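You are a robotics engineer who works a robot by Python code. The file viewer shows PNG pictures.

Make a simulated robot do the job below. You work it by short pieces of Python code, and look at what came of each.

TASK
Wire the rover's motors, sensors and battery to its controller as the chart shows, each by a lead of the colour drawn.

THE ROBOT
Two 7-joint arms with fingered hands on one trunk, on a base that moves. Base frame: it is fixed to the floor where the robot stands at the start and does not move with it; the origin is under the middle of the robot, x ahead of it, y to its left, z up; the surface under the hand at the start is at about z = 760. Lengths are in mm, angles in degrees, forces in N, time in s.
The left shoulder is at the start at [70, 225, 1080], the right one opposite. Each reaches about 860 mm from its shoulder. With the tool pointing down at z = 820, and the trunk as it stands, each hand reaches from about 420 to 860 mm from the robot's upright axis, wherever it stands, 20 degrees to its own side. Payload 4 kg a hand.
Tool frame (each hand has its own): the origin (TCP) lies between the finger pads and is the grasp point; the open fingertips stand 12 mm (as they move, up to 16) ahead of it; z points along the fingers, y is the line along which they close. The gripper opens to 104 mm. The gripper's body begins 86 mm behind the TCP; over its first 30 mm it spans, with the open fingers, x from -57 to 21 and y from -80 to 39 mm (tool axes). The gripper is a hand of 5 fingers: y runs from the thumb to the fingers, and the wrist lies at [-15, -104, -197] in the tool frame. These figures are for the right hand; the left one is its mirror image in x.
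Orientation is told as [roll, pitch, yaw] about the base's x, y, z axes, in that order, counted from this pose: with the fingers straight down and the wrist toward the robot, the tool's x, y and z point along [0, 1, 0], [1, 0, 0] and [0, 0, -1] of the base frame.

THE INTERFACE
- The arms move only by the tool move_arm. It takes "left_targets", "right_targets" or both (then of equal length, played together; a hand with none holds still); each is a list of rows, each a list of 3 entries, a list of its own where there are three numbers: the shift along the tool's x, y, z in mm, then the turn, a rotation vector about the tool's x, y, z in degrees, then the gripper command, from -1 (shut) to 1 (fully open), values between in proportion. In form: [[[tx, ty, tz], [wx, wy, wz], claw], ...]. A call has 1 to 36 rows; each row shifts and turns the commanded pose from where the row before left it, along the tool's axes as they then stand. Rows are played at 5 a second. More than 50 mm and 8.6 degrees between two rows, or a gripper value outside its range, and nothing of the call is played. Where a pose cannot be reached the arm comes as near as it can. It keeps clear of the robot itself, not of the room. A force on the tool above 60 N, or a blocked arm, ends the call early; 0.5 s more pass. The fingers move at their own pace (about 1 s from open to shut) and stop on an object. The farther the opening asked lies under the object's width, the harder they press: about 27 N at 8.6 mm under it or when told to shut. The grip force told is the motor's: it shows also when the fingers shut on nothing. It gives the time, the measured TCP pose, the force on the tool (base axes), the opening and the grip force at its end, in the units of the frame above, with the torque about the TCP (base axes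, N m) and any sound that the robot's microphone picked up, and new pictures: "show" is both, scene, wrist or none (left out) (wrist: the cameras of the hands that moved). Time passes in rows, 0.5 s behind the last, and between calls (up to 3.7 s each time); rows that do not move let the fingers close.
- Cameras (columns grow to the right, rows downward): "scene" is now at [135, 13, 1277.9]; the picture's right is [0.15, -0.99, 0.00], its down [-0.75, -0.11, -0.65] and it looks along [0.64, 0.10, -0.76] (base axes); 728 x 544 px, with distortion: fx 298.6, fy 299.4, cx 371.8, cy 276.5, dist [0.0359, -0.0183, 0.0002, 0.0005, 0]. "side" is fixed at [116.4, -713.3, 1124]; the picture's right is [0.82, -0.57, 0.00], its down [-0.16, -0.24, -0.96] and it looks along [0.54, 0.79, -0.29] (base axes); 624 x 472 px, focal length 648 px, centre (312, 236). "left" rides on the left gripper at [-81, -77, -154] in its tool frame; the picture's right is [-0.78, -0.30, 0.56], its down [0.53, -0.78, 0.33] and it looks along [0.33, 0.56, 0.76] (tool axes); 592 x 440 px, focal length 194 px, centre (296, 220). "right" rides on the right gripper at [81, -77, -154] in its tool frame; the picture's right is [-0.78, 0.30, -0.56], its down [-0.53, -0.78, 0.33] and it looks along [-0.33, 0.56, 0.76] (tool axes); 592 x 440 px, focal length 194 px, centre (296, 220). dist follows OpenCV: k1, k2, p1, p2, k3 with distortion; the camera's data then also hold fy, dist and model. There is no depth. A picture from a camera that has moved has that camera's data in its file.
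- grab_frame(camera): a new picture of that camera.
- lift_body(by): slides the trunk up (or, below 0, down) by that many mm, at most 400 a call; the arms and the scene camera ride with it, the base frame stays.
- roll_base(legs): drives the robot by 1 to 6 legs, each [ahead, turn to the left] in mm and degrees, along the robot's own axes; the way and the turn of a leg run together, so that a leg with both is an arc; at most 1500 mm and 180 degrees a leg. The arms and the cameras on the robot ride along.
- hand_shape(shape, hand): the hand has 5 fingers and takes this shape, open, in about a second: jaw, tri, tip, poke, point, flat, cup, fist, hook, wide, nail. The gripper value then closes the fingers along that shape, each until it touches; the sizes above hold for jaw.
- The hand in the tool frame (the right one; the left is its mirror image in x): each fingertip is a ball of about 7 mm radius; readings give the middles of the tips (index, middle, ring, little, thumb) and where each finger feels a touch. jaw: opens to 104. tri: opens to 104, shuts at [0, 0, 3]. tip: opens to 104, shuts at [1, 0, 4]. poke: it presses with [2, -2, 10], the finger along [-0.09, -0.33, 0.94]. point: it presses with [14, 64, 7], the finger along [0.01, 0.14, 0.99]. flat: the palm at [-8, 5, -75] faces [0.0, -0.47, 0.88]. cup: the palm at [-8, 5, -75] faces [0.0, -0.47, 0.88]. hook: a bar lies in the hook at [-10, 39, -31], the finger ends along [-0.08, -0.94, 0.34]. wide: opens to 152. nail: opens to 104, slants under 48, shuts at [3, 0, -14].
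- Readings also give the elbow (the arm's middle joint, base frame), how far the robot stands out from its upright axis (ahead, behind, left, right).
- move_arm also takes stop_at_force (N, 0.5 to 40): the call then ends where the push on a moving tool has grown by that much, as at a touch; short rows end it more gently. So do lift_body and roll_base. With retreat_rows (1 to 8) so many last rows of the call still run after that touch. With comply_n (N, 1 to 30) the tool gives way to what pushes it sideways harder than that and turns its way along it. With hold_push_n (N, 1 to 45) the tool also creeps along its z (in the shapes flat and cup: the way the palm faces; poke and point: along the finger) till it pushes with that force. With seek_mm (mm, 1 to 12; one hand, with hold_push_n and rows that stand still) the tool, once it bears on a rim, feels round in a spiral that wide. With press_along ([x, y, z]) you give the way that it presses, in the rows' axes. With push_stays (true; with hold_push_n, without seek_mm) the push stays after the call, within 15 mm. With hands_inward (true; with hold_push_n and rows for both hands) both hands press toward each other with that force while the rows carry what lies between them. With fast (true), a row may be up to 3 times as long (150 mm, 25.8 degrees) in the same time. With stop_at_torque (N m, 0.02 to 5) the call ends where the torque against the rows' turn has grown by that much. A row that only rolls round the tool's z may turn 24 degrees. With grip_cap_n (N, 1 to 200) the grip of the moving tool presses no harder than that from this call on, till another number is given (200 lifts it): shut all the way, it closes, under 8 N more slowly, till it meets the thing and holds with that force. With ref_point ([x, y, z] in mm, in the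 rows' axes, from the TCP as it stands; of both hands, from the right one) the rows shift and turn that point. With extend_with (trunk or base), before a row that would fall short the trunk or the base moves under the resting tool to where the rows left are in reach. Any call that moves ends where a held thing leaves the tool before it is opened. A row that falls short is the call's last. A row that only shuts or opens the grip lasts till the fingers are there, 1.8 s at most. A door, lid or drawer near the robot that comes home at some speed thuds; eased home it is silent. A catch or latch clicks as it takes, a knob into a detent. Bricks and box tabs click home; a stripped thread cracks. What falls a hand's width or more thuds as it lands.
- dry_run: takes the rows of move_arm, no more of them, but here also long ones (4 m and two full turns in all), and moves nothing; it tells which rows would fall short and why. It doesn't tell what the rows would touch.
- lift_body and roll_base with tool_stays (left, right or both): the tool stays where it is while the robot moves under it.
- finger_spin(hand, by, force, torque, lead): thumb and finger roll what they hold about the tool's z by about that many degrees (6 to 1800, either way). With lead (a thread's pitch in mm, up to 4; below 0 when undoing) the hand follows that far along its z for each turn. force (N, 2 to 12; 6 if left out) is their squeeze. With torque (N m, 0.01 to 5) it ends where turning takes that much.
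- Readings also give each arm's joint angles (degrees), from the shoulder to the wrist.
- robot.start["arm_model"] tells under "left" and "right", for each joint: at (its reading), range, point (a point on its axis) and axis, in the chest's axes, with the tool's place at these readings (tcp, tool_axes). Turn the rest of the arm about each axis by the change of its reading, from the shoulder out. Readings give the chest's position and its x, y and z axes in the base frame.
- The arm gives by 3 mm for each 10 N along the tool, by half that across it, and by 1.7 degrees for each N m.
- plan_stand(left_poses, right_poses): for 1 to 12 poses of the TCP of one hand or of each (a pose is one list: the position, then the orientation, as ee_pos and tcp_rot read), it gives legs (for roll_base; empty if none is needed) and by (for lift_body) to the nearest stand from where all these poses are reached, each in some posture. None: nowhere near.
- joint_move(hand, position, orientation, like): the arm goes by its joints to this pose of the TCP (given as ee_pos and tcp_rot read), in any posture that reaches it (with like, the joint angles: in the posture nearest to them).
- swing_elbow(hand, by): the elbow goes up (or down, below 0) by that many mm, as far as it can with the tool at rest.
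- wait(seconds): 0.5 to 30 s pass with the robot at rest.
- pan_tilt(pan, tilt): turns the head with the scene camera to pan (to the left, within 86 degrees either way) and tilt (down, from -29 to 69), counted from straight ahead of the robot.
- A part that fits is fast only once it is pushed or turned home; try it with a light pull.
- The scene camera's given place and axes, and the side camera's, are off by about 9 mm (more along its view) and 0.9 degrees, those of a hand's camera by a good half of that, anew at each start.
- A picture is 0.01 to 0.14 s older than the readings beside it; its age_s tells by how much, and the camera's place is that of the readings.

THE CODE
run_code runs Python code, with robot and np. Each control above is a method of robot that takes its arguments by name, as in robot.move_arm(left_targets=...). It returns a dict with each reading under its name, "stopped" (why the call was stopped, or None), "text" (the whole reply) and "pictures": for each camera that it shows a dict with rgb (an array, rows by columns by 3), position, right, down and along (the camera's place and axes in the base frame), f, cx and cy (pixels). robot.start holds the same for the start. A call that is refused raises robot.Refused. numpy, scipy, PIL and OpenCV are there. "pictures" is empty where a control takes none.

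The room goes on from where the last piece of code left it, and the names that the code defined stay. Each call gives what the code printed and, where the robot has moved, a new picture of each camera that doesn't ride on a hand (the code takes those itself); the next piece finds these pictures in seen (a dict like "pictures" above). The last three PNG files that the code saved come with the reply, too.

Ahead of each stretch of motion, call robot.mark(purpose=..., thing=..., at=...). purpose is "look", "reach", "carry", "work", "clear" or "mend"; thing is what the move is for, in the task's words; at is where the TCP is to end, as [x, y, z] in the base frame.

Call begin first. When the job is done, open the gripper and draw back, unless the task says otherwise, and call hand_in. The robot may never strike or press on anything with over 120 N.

Request:
begin()

```text
The code runs in /workdir/runs/start0.
t: 0.0
left_ee_pos: [477.8, 364.8, 1004.1]
left_tcp_rot: [0.1, 0.1, 0.0]
left_ft_force: [0.1, -0.7, 0.8]
left_torque: [-0.01, 0.0, 0.01]
left_finger_gap: 103.7
left_finger_force: 0.0
left_shape: jaw
left_fingertips: [[-6.0, 58.4, 3.1], [11.1, 58.8, 3.4], [28.2, 60.0, -0.1], [42.6, 57.0, -17.9], [0.0, -58.8, 2.4]]
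left_joint angles: [45.0, 56.8, -4.2, 118.6, 62.3, -109.2, 27.5]
left_elbow: [213.6, 501.0, 966.2]
right_ee_pos: [496.3, -110.7, 1088.1]
right_tcp_rot: [0.0, 0.0, 0.0]
right_ft_force: [-0.1, 0.0, -0.5]
right_torque: [0.0, 0.01, -0.03]
right_finger_gap: 103.6
right_finger_force: 0.0
right_shape: jaw
right_fingertips: [[6.0, 58.1, 2.3], [-10.8, 59.1, 4.1], [-27.6, 59.2, -0.3], [-43.0, 57.2, -18.8], [-1.1, -59.4, 1.7]]
right_joint angles: [92.9, 30.3, -53.3, 111.2, 67.0, -115.2, 66.2]
right_elbow: [362.2, -376.1, 1106.0]
trunk travel left (down, up): [-575.0, 365.0]
robot x, y, heading: [-6.7, -0.5, 0.3]
stands out: [573.0, 270.0, 580.0, 454.0]
chest position: [0.5, -0.1, 1080.4]
chest axes: [[1.0, 0.0, -0.0002], [0.0, 1.0, -0.0001], [0.0002, 0.0001, 1.0]]
head pan, tilt: [8.6, 49.6]
at 0 s; pictures: scene, side
```

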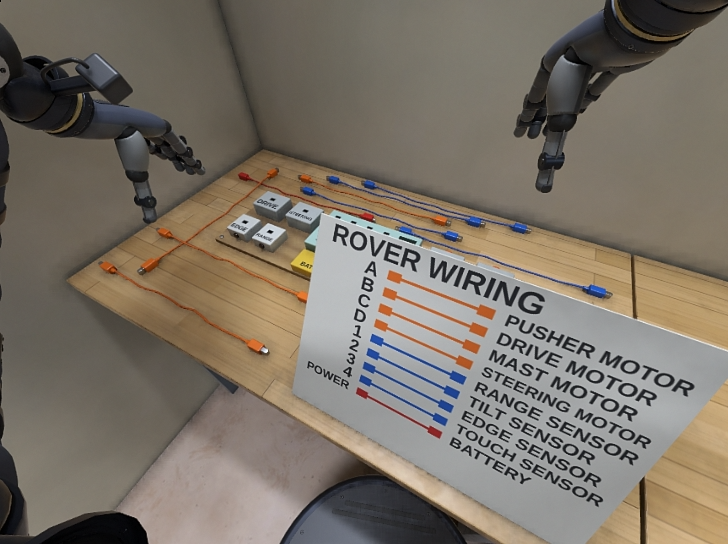

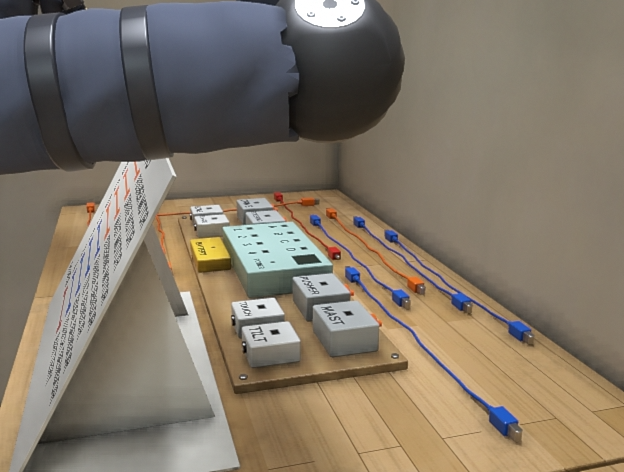

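```python
from PIL import Image
import numpy as np, json
print(robot.start.keys())
print(robot.start['pictures'].keys())
def save(p,name,scale=1):
    im=Image.fromarray(np.asarray(p['rgb']).astype(np.uint8))
    if scale!=1: im=im.resize((int(im.width*scale),int(im.height*scale)),Image.LANCZOS)
    im.save(name)
P={}
for c in ['scene','side','left','right']:
    r=robot.grab_frame(camera=c)
    print(r.keys())
    P[c]=r['pictures'][c]
    print({k:v for k,v in P[c].items() if k!='rgb'})
save(P['left'],'l.png',2);save(P['right'],'r.png',2);save(P['scene'],'s.png',2)
print(robot.start['arm_model'])
```

```text
dict_keys(['stopped', 'text', 't', 'left_ee_pos', 'left_tcp_rot', 'left_ft_force', 'left_torque', 'left_finger_gap', 'left_finger_force', 'left_shape', 'left_fingertips', 'left_joint angles', 'left_elbow', 'right_ee_pos', 'right_tcp_rot', 'right_ft_force', 'right_torque', 'right_finger_gap', 'right_finger_force', 'right_shape', 'right_fingertips', 'right_joint angles', 'right_elbow', 'trunk travel left (down, up)', 'robot x, y, heading', 'stands out', 'chest position', 'chest axes', 'head pan, tilt', 'pictures', 'arm_model'])
dict_keys(['scene', 'right', 'left', 'side'])
dict_keys(['stopped', 'text', 'taken', 'pictures'])
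{'position': array([ 135. ,   13. , 1277.9]), 'right': array([ 1.493e-01, -9.888e-01,  1.000e-04]), 'down': array([-0.7527, -0.1137, -0.6485]), 'along': array([ 0.6413,  0.0968, -0.7612]), 'f': 298.6, 'cx': 371.8, 'cy': 276.5, 'fy': 299.4, 'dist': array([ 0.0359, -0.0183,  0.0002,  0.0005,  0.    ]), 'model': 'radial', 'age_s': 0.018}
dict_keys(['stopped', 'text', 'taken', 'pictures'])
{'position': array([ 116.4, -713.3, 1124. ]), 'right': array([ 0.8243, -0.5661,  0.    ]), 'down': array([-0.1645, -0.2395, -0.9569]), 'along': array([ 0.5417,  0.7888, -0.2905]), 'f': 648.4, 'cx': 312.0, 'cy': 236.0, 'age_s': 0.04}
dict_keys(['stopped', 'text', 'taken', 'pictures'])
{'position': array([ 399.9,  282.2, 1158.8]), 'right': array([-0.2967, -0.7753, -0.5575]), 'down': array([-0.7764,  0.5358, -0.3318]), 'along': array([ 0.556 ,  0.3345, -0.7609]), 'f': 193.9, 'cx': 296.0, 'cy': 220.0, 'age_s': 0.043}
dict_keys(['stopped', 'text', 'taken', 'pictures'])
{'position': array([ 419.4,  -28.3, 1243.4]), 'right': array([ 0.2971, -0.7759,  0.5567]), 'down': array([-0.7767, -0.5354, -0.3316]), 'along': array([ 0.5553, -0.3339, -0.7616]), 'f': 193.9, 'cx': 296.0, 'cy': 220.0, 'age_s': 0.022}
{'left': {'at': [45.0, 56.79, -4.21, 118.63, 62.34, -109.17, 27.51], 'range': [[-66.0, 170.0], [-23.0, 147.0], [-147.0, 147.0], [2.0, 144.0], [-164.0, 164.0], [-115.0, 115.0], [-172.0, 172.0]], 'point': [[69.8, 154.9, 0.1], [69.8, 224.9, 0.1], [108.2, 307.7, -38.2], [212.6, 500.2, -114.4], [273.4, 471.2, -38.8], [372.7, 379.3, 122.7], [405.8, 379.3, 78.8]], 'axis': [[0.0, -1.0, -0.0001], [0.707, -0.0001, 0.7072], [-0.3874, -0.8367, 0.3872], [0.5382, -0.5462, -0.6418], [-0.4714, 0.4362, -0.7665], [-0.3689, -0.887, -0.2779], [-0.6018, 0.0001, 0.7986]], 'slides': [False, False, False, False, False, False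, False], 'tcp': [477.2, 364.2, -74.5], 'tool_axes': [[0.0, 1.0, -0.0001], [1.0, 0.0, 0.0], [0.0, -0.0001, -1.0]]}, 'right': {'at': [92.92, 30.31, -53.32, 111.19, 67.0, -115.17, 66.17], 'range': [[-66.0, 170.0], [-23.0, 147.0], [-147.0, 147.0], [2.0, 144.0], [-164.0, 164.0], [-115.0, 115.0], [-172.0, 172.0]], 'point': [[69.8, -155.1, 0.1], [69.8, -225.1, 0.1], [155.2, -275.1, 4.4], [361.8, -377.8, 27.0], [384.2, -300.1, 87.8], [392.0, -125.6, 205.8], [425.1, -125.6, 161.8]], 'axis': [[0.0, -1.0, -0.0001], [0.0511, 0.0001, -0.9987], [0.8622, -0.5046, 0.0441], [-0.3421, -0.5159, 0.7854], [0.0367, 0.8279, 0.5597], [0.7306, -0.4044, 0.5502], [0.6015, -0.0002, -0.7989]], 'slides': [False, False, False, False, False, False, False], 'tcp': [496.4, -110.6, 8.5], 'tool_axes': [[0.0004, 1.0, 0.0001], [1.0, -0.0004, -0.0005], [-0.0005, 0.0001, -1.0]]}}
at 0 s; pictures: l.png, r.png, s.png
```

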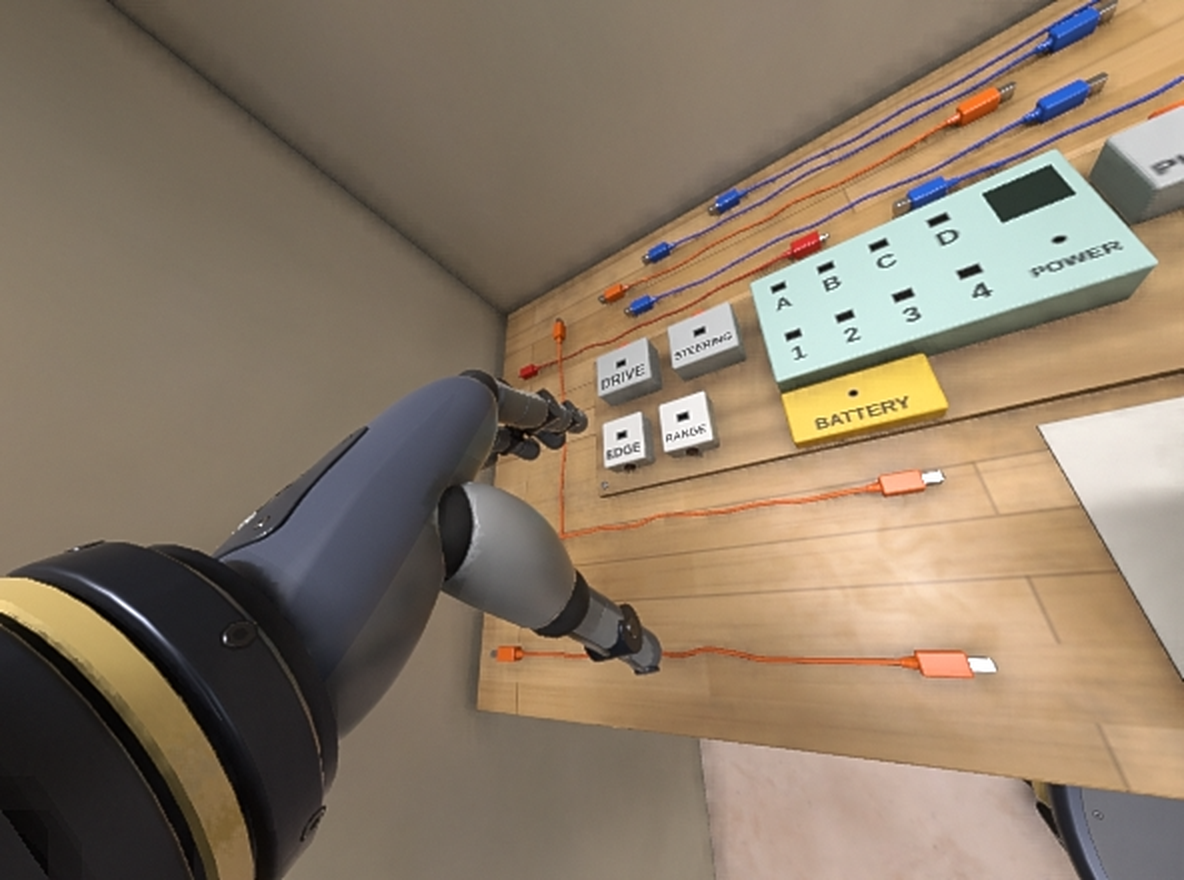

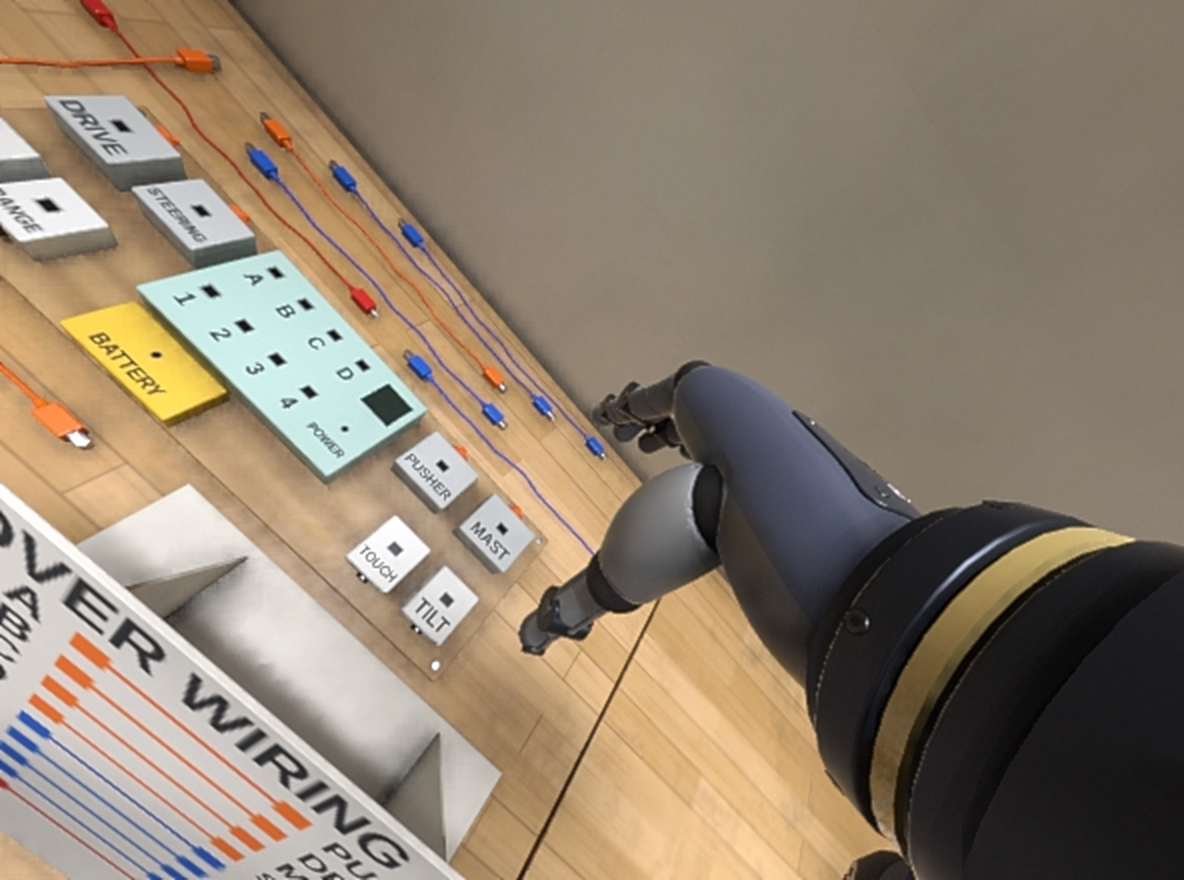

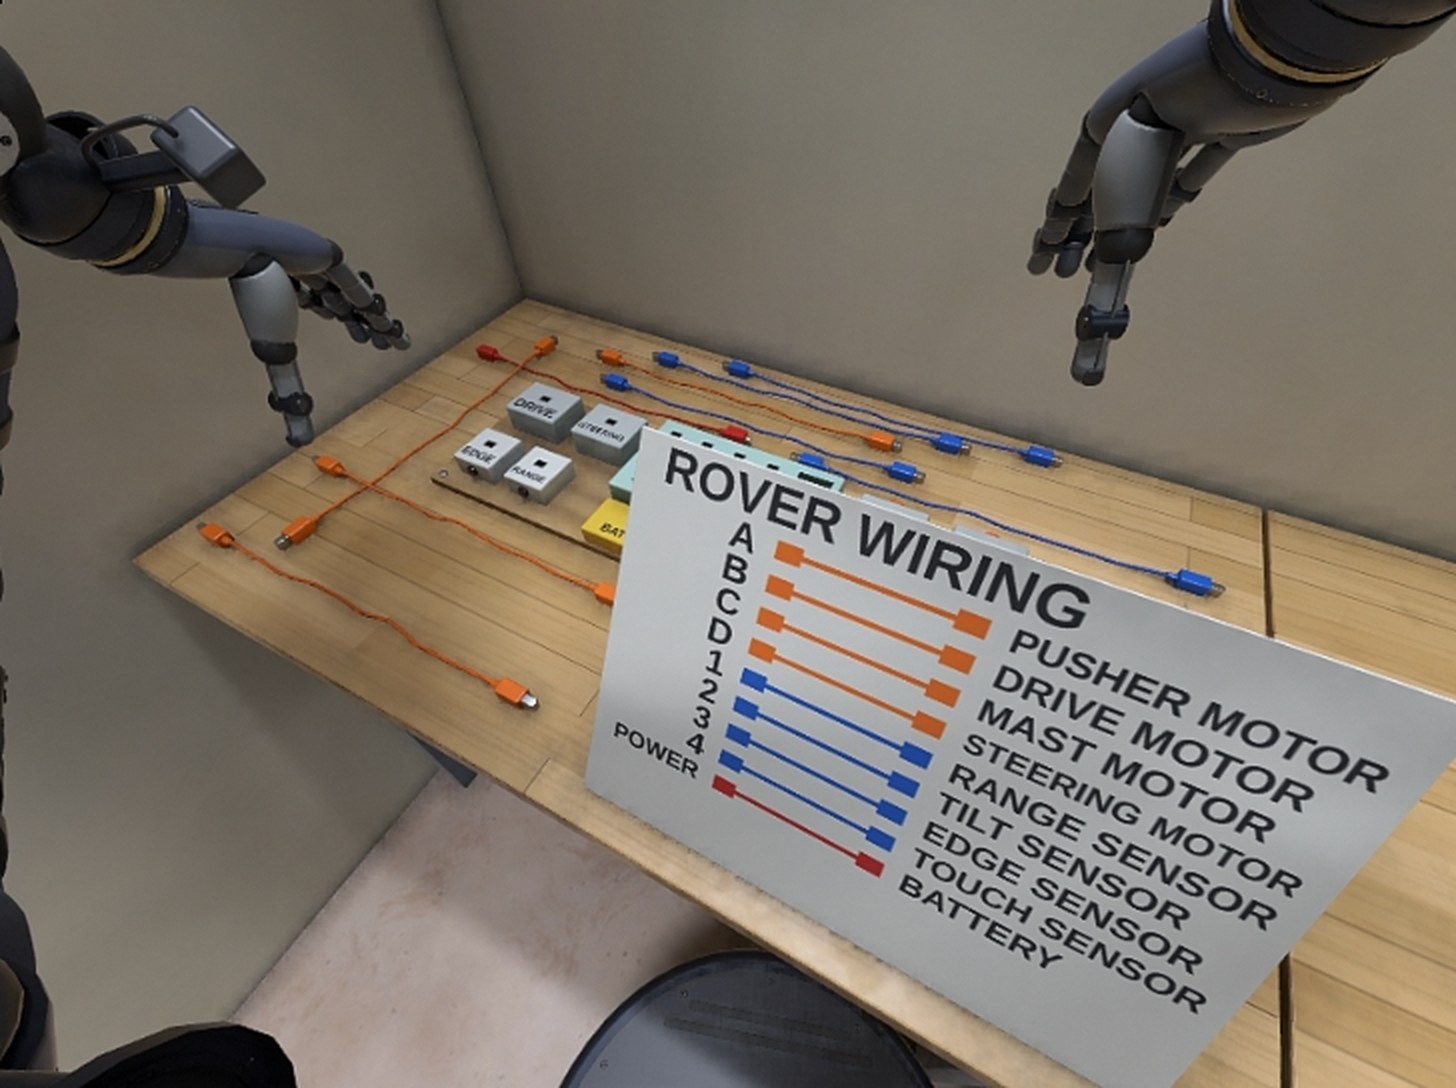

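```python
import cv2, pickle, os
from scipy.spatial.transform import Rotation as Rot
from scipy.optimize import least_squares
from PIL import ImageDraw
np.set_printoptions(precision=2,suppress=True,linewidth=160)
def camR(p):
    M=np.array([p['right'],p['down'],p['along']],float)
    u,s,vt=np.linalg.svd(M); return u@vt
def proj(p,X):
    X=np.asarray(X,float); sh=X.shape[:-1]
    Y=(X.reshape(-1,3)-np.asarray(p['position'],float))@camR(p).T
    x=Y[:,0]/Y[:,2]; y=Y[:,1]/Y[:,2]
    if 'dist' in p and p['dist'] is not None:
        k1,k2,p1,p2,k3=p['dist']; r2=x*x+y*y
        f=1+k1*r2+k2*r2*r2+k3*r2**3
        x,y=x*f+2*p1*x*y+p2*(r2+2*x*x), y*f+p1*(r2+2*y*y)+2*p2*x*y
        bad=r2>3.2
    else: bad=np.zeros(len(x),bool)
    uv=np.stack([p['f']*x+p['cx'],p.get('fy',p['f'])*y+p['cy']],1)
    uv[(Y[:,2]<=1)|bad]=-1e4
    return uv.reshape(sh+(2,))
def ray(p,uv):
    u,v=uv
    x=(u-p['cx'])/p['f']; y=(v-p['cy'])/p.get('fy',p['f'])
    if 'dist' in p:
        k1,k2,p1,p2,k3=p['dist']; x0,y0=x,y
        for i in range(30):
            r2=x*x+y*y; f=1+k1*r2+k2*r2*r2+k3*r2**3
            x,y=(x0-(2*p1*x*y+p2*(r2+2*x*x)))/f,(y0-(p1*(r2+2*y*y)+2*p2*x*y))/f
    d=camR(p).T@np.array([x,y,1.]); return d/np.linalg.norm(d)
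def onz(p,uv,z):
    d=ray(p,uv); o=np.asarray(p['position'],float); return o+d*(z-o[2])/d[2]
def tri(obs):
    A=np.zeros((3,3));b=np.zeros(3)
    for p,uv in obs:
        d=ray(p,uv);M=np.eye(3)-np.outer(d,d);A+=M;b+=M@np.asarray(p['position'],float)
    X=np.linalg.solve(A,b)
    return X,[proj(p,X)-np.array(uv) for p,uv in obs]
def ortho(p,z,xr=(150,950),yr=(-400,800),s=1.2,name=None,grid=50):
    # picture: up = +x, left = +y
    xs=np.arange(xr[1],xr[0],-1/s); ys=np.arange(yr[1],yr[0],-1/s)
    X=np.stack(list(np.meshgrid(xs,ys,indexing='ij'))+[np.full((len(xs),len(ys)),z)],-1)
    uv=proj(p,X).astype(np.float32)
    im=cv2.remap(np.asarray(p['rgb']).astype(np.uint8),uv[...,0],uv[...,1],cv2.INTER_CUBIC)
    im=Image.fromarray(im); d=ImageDraw.Draw(im,'RGBA')
    if grid:
        for x in range(int(np.ceil(xr[0]/grid)*grid),int(xr[1]),grid):
            d.line([(0,(xr[1]-x)*s),(im.width,(xr[1]-x)*s)],fill=(255,255,255,50)); d.text((2,(xr[1]-x)*s),str(x),fill=(255,255,0,255))
        for y in range(int(np.ceil(yr[0]/grid)*grid),int(yr[1]),grid):
            d.line([((yr[1]-y)*s,0),((yr[1]-y)*s,im.height)],fill=(255,255,255,50)); d.text(((yr[1]-y)*s,2),str(y),fill=(255,255,0,255))
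    if name: im.save(name)
    return im
def crop(p,box,s=6,name=None,pts=None,tick=10):
    a=np.asarray(p['rgb']).astype(np.uint8)
    x0,y0,x1,y1=[int(round(v)) for v in box]
    W,H=int((x1-x0)*s),int((y1-y0)*s)
    # output pixel (i,j) <-> source coordinate x0+i/s, y0+j/s  (pixel centres at integers)
    M=np.array([[1/s,0,x0],[0,1/s,y0]],float)
    im=Image.fromarray(cv2.warpAffine(a,M,(W,H),flags=cv2.INTER_CUBIC|cv2.WARP_INVERSE_MAP))
    d=ImageDraw.Draw(im,'RGBA')
    for x in range(int(np.ceil(x0/tick)*tick),x1,tick):
        d.line([((x-x0)*s,0),((x-x0)*s,8)],fill=(255,255,0,255)); d.text(((x-x0)*s+2,8),str(x),fill=(255,255,0,255))
    for y in range(int(np.ceil(y0/tick)*tick),y1,tick):
        d.line([(0,(y-y0)*s),(8,(y-y0)*s)],fill=(255,255,0,255)); d.text((10,(y-y0)*s-4),str(y),fill=(255,255,0,255))
    if pts is not None:
        for u,v in pts:
            a_,b_=(u-x0)*s,(v-y0)*s
            d.line([(a_-4,b_),(a_+4,b_)],fill=(0,255,0,255)); d.line([(a_,b_-4),(a_,b_+4)],fill=(0,255,0,255))
    if name: im.save(name)
    return im
P0=dict(P)
ortho(P['scene'],760,name='o1.png');ortho(P['left'],760,name='o2.png');ortho(P['right'],760,name='o3.png')
```

```text
at 0 s; pictures: o1.png, o2.png, o3.png
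```

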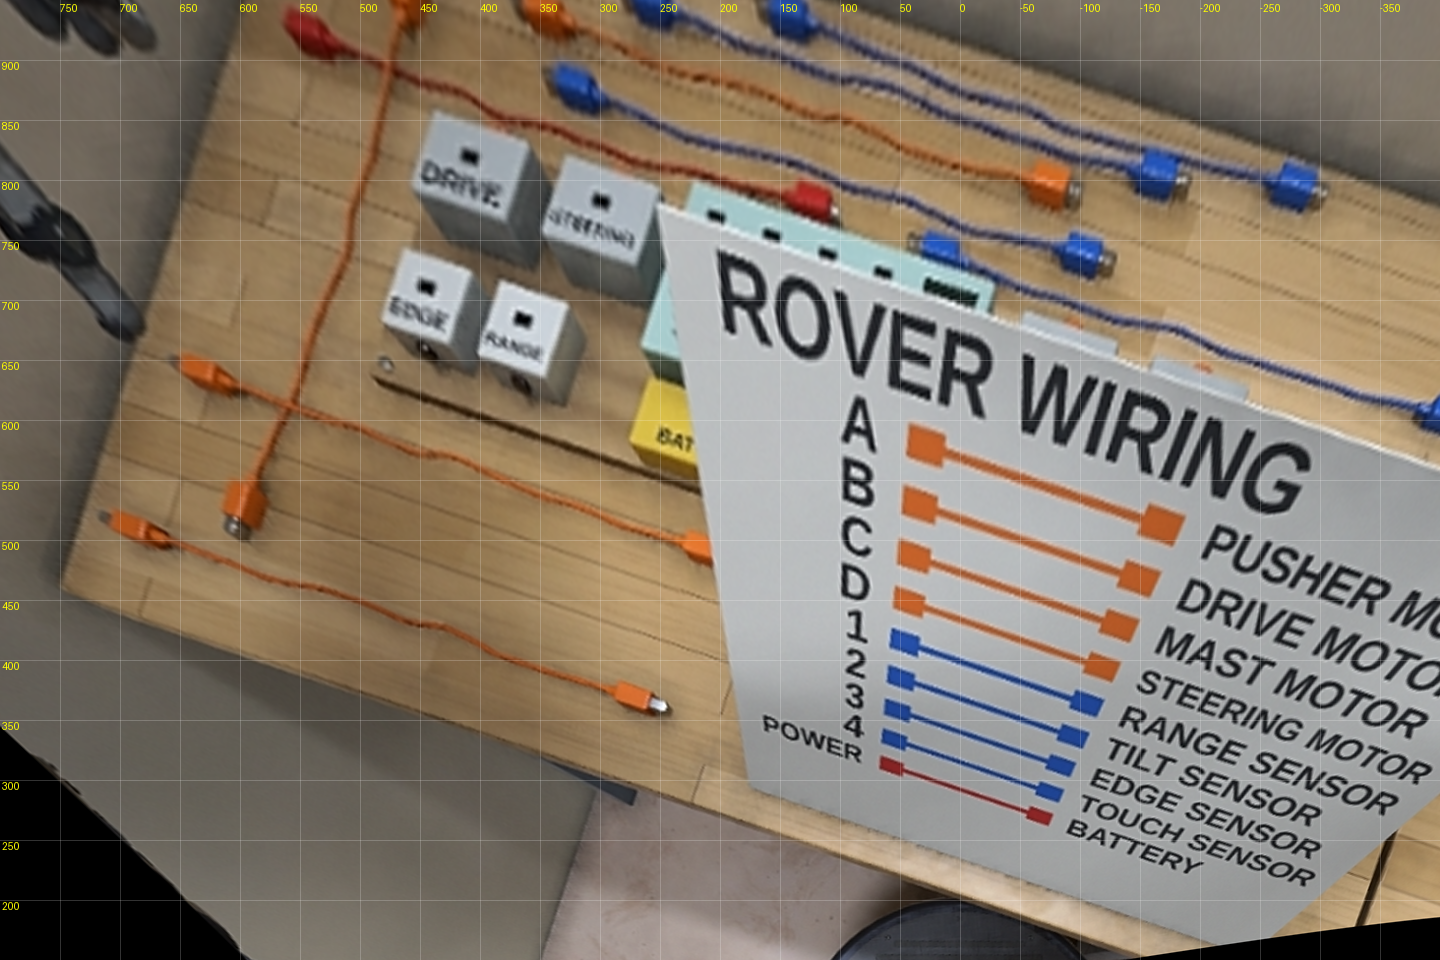

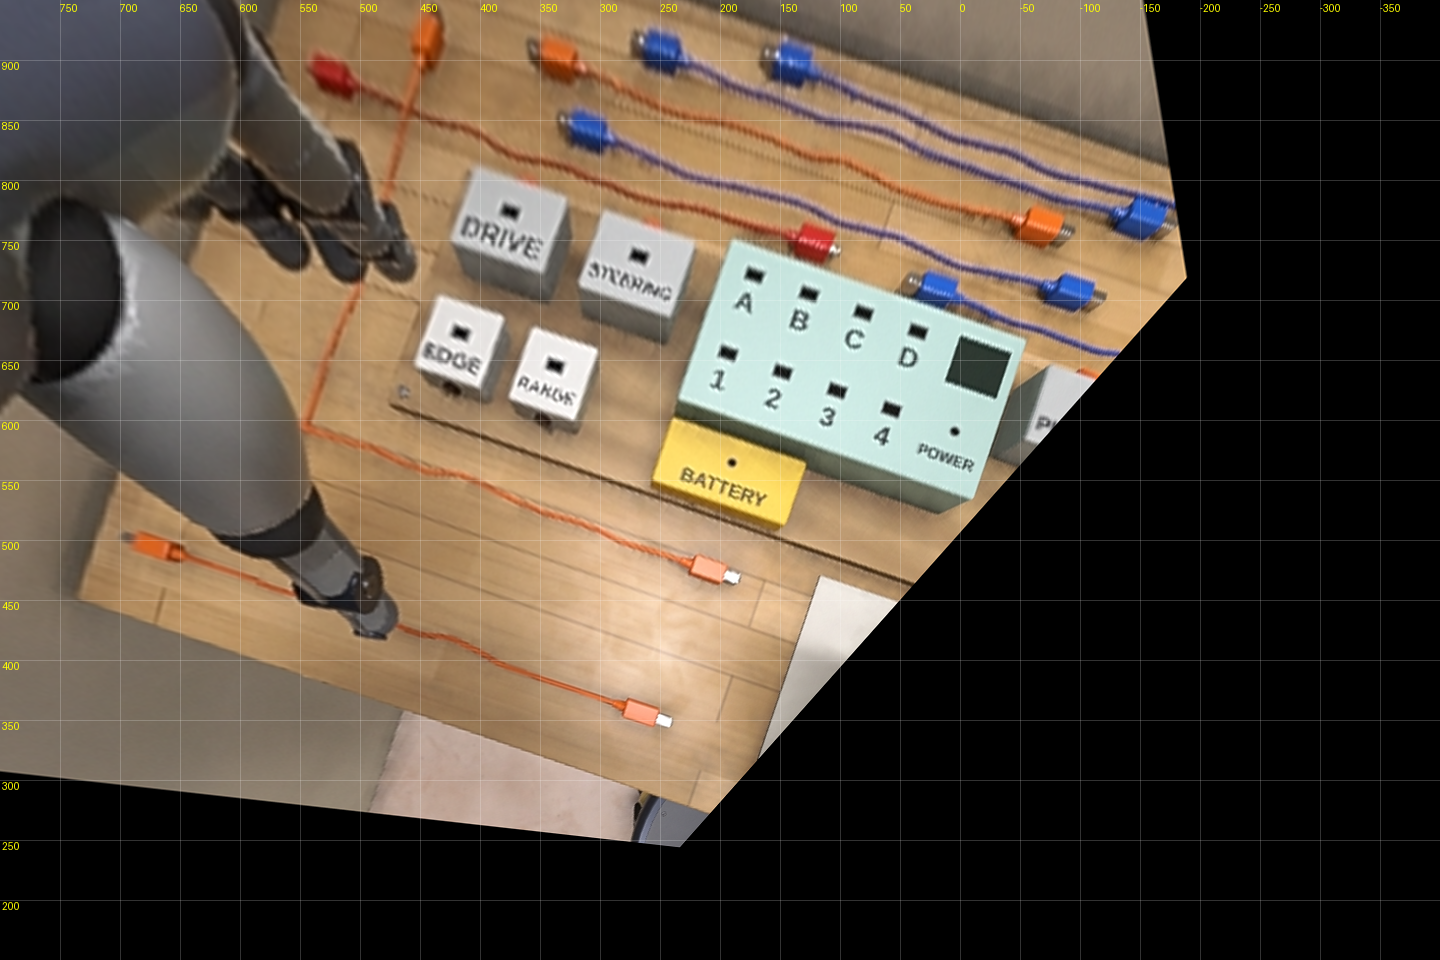

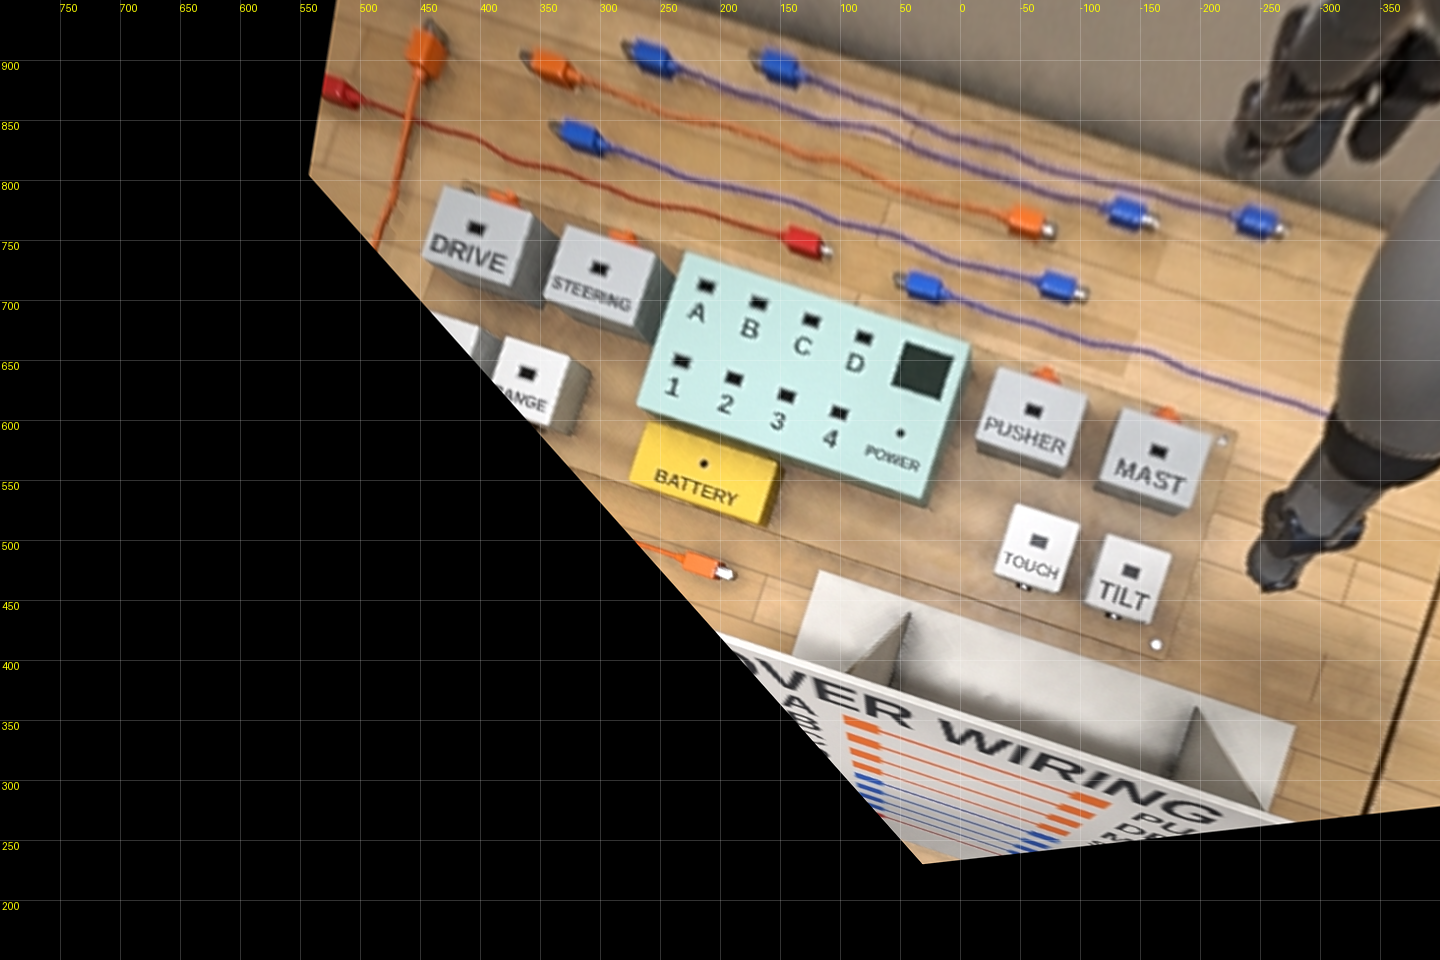

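```python
def avg_frame(c,n=6):
    ps=[robot.grab_frame(camera=c)['pictures'][c] for i in range(n)]
    p=dict(ps[-1]); p['rgb']=np.clip(np.mean([np.asarray(q['rgb'],float) for q in ps],0)+.5,0,255).astype(np.uint8); return p
P0={c:avg_frame(c) for c in ['scene','side','left','right']}
crop(P0['side'],(300,250,560,460),5,'a.png')
crop(P0['left'],(420,210,520,350),7,'b.png')
crop(P0['left'],(370,0,592,170),6,'c.png')
```

```text
at 0 s; pictures: a.png, b.png, c.png
```

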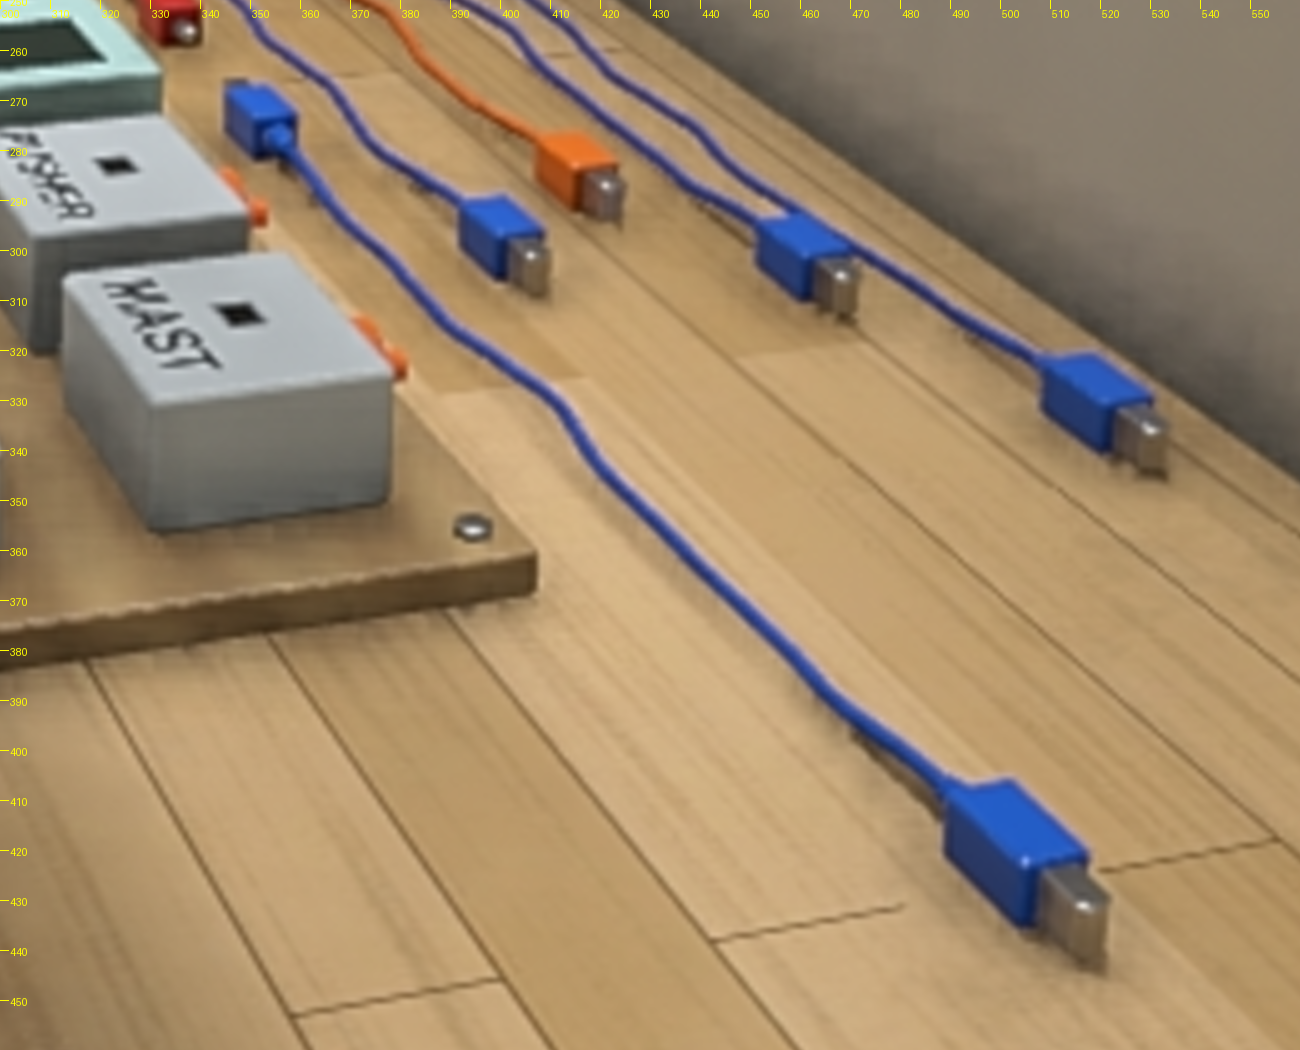

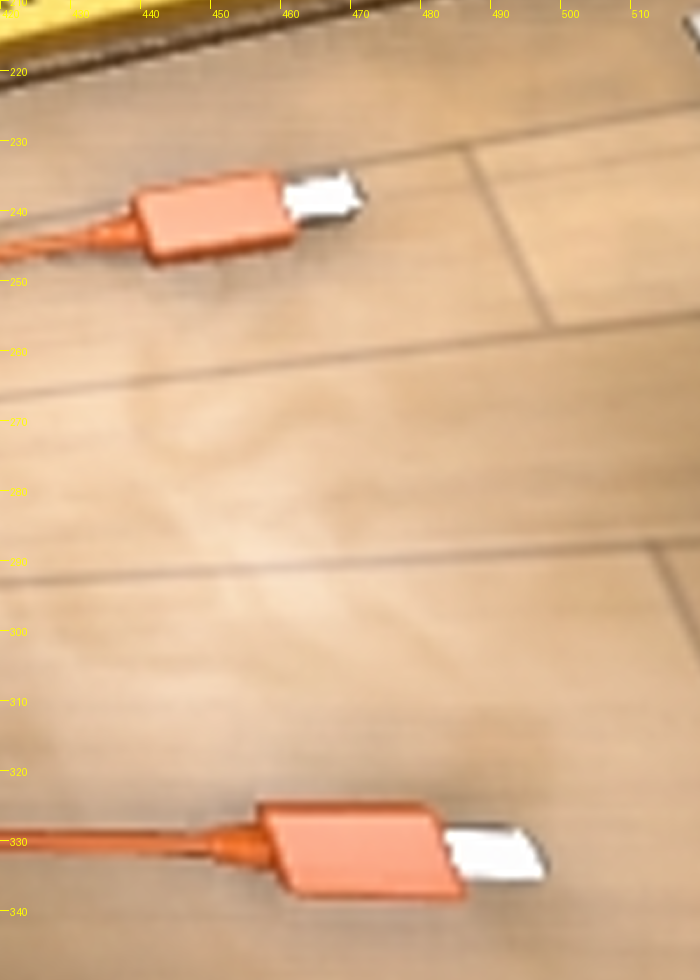

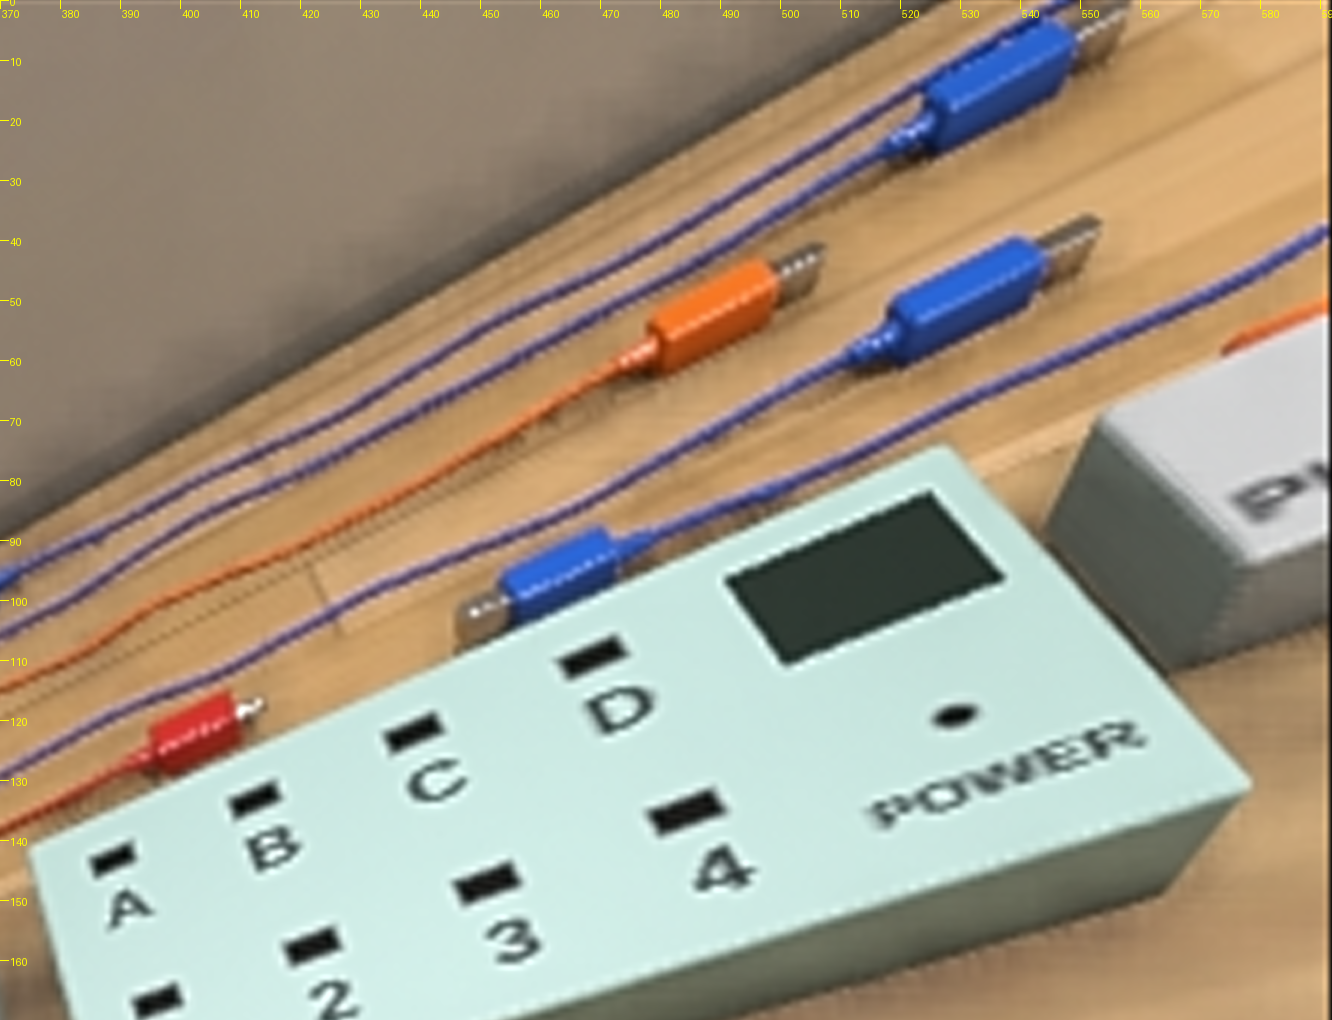

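```python
def blob(p,uv,r=5,thr=0.5):
    g=np.asarray(p['rgb'],float).mean(2)
    u,v=uv
    for it in range(2):
        x0,y0=int(round(u)),int(round(v))
        w=g[y0-r:y0+r+1,x0-r:x0+r+1]
        bg=np.percentile(w,75); lo=w.min()
        a=np.clip((bg-w)/(bg-lo),0,1)
        from scipy import ndimage as ni
        lab,n=ni.label(a>0.45)
        cy,cx=np.unravel_index(np.argmax(a*np.exp(-((np.arange(2*r+1)-r)[:,None]**2+(np.arange(2*r+1)-r)[None]**2)/(2*(r*0.6)**2))),a.shape)
        m=ni.binary_dilation(lab==lab[cy,cx],iterations=1)
        a=np.clip(a-0.15,0,0.7)*m
        yy,xx=np.mgrid[y0-r:y0+r+1,x0-r:x0+r+1]
        u,v=(a*xx).sum()/a.sum(),(a*yy).sum()/a.sum()
    return np.array([u,v])
g0={'left':{'A':(389,143.5),'B':(412.5,133.5),'C':(439,122),'D':(469,109.5),'1':(396,167),'2':(422,157.5),'3':(451.5,147),'4':(484.5,135.5),'POWER':(529,119),'BATTERY':(426,196),'DRIVE':(310,181.5),'STEERING':(349.5,165),'EDGE':(310.5,217.5),'RANGE':(341,208)},
'right':{'A':(137.5,136),'B':(152,151.5),'C':(167,167.5),'D':(181,182.5),'1':(104.5,145),'2':(122,163),'3':(138,179.5),'4':(154,195.5),'POWER':(172,214),'BATTERY':(77.5,177),'DRIVE':(60.5,62),'STEERING':(100,105),'RANGE':(24,102),'PUSHER':(221,233),'MAST':(251,264),'TOUCH':(197,274),'TILT':(223,299.5)},
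'scene':{'DRIVE':(272.5,199),'STEERING':(305,210),'EDGE':(245,221.5),'RANGE':(270,231.5),'A':(338,216),'B':(353.5,222),'C':(370,227.5),'D':(386,233.5)},
'side':{'PUSHER':(323,283),'MAST':(347.5,313),'TOUCH':(261.5,307),'TILT':(275,332)}}
O0={c:{k:blob(P0[c],v,r=(7 if c=='left' else 5)) for k,v in g0[c].items()} for c in g0}
for k in ['A','B','C','D','1','2','3','4','POWER','BATTERY','DRIVE','STEERING','EDGE','RANGE','PUSHER','MAST','TOUCH','TILT']:
    obs=[(P0[c],O0[c][k]) for c in O0 if k in O0[c]]
    X,res=tri(obs); print(k,X,[c for c in O0 if k in O0[c]],np.array(res).ravel())
crop(P0['side'],(170,180,400,400),5,'a.png',pts=list(O0['side'].values()))
crop(P0['right'],(0,0,320,360),4,'b.png',pts=list(O0['right'].values()))
crop(P0['side'],(0,130,312,472),3,'c.png',tick=20)
```

```text
A [678.16 182.49 822.58] ['left', 'right', 'scene'] [ 0.93 -4.43  0.65 -1.71 -2.26  3.91]
B [665.52 143.34 822.03] ['left', 'right', 'scene'] [ 1.11 -4.89  1.05 -1.17 -2.66  3.84]
C [652.74 104.03 821.61] ['left', 'right', 'scene'] [ 1.38 -5.43  1.4  -0.73 -3.08  3.81]
D [639.98  64.67 821.02] ['left', 'right', 'scene'] [ 1.68 -6.    1.69 -0.29 -3.52  3.74]
1 [624.48 204.88 810.28] ['left', 'right'] [-0.3  -0.27 -0.16  0.36]
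2 [610.8  165.36 811.04] ['left', 'right'] [-0.5  -0.44 -0.27  0.54]
3 [597.37 125.92 811.56] ['left', 'right'] [-0.78 -0.64 -0.39  0.74]
4 [583.92  86.6  812.05] ['left', 'right'] [-1.1  -0.82 -0.49  0.91]
POWER [568.35  40.92 812.38] ['left', 'right'] [-1.59 -1.03 -0.6   1.1 ]
BATTERY [553.25 197.63 791.34] ['left', 'right'] [-0.57 -0.53 -0.42  0.63]
DRIVE [722.53 356.91 821.26] ['left', 'right', 'scene'] [ 0.45 -2.74 -2.16 -4.55 -0.42  3.93]
STEERING [693.21 265.03 819.5 ] ['left', 'right', 'scene'] [ 0.58 -3.4  -0.64 -2.87 -1.22  3.79]
EDGE [632.   391.54 826.33] ['left', 'scene'] [ 0.26 -2.32 -1.76  1.36]
RANGE [619.5  327.06 810.23] ['left', 'right', 'scene'] [ 0.53 -2.74 -2.87 -3.76 -0.36  3.27]
PUSHER [586.22 -56.91 813.85] ['right', 'side'] [-0.38  0.23  0.64 -0.26]
MAST [ 556.45 -149.75  811.97] ['right', 'side'] [-0.4   0.28  0.82 -0.36]
TOUCH [489.55 -61.01 805.44] ['right', 'side'] [-1.05  0.74  1.72 -0.4 ]
TILT [ 466.85 -130.74  804.12] ['right', 'side'] [-0.96  0.79  1.89 -0.48]
at 0 s; pictures: a.png, b.png, c.png
```

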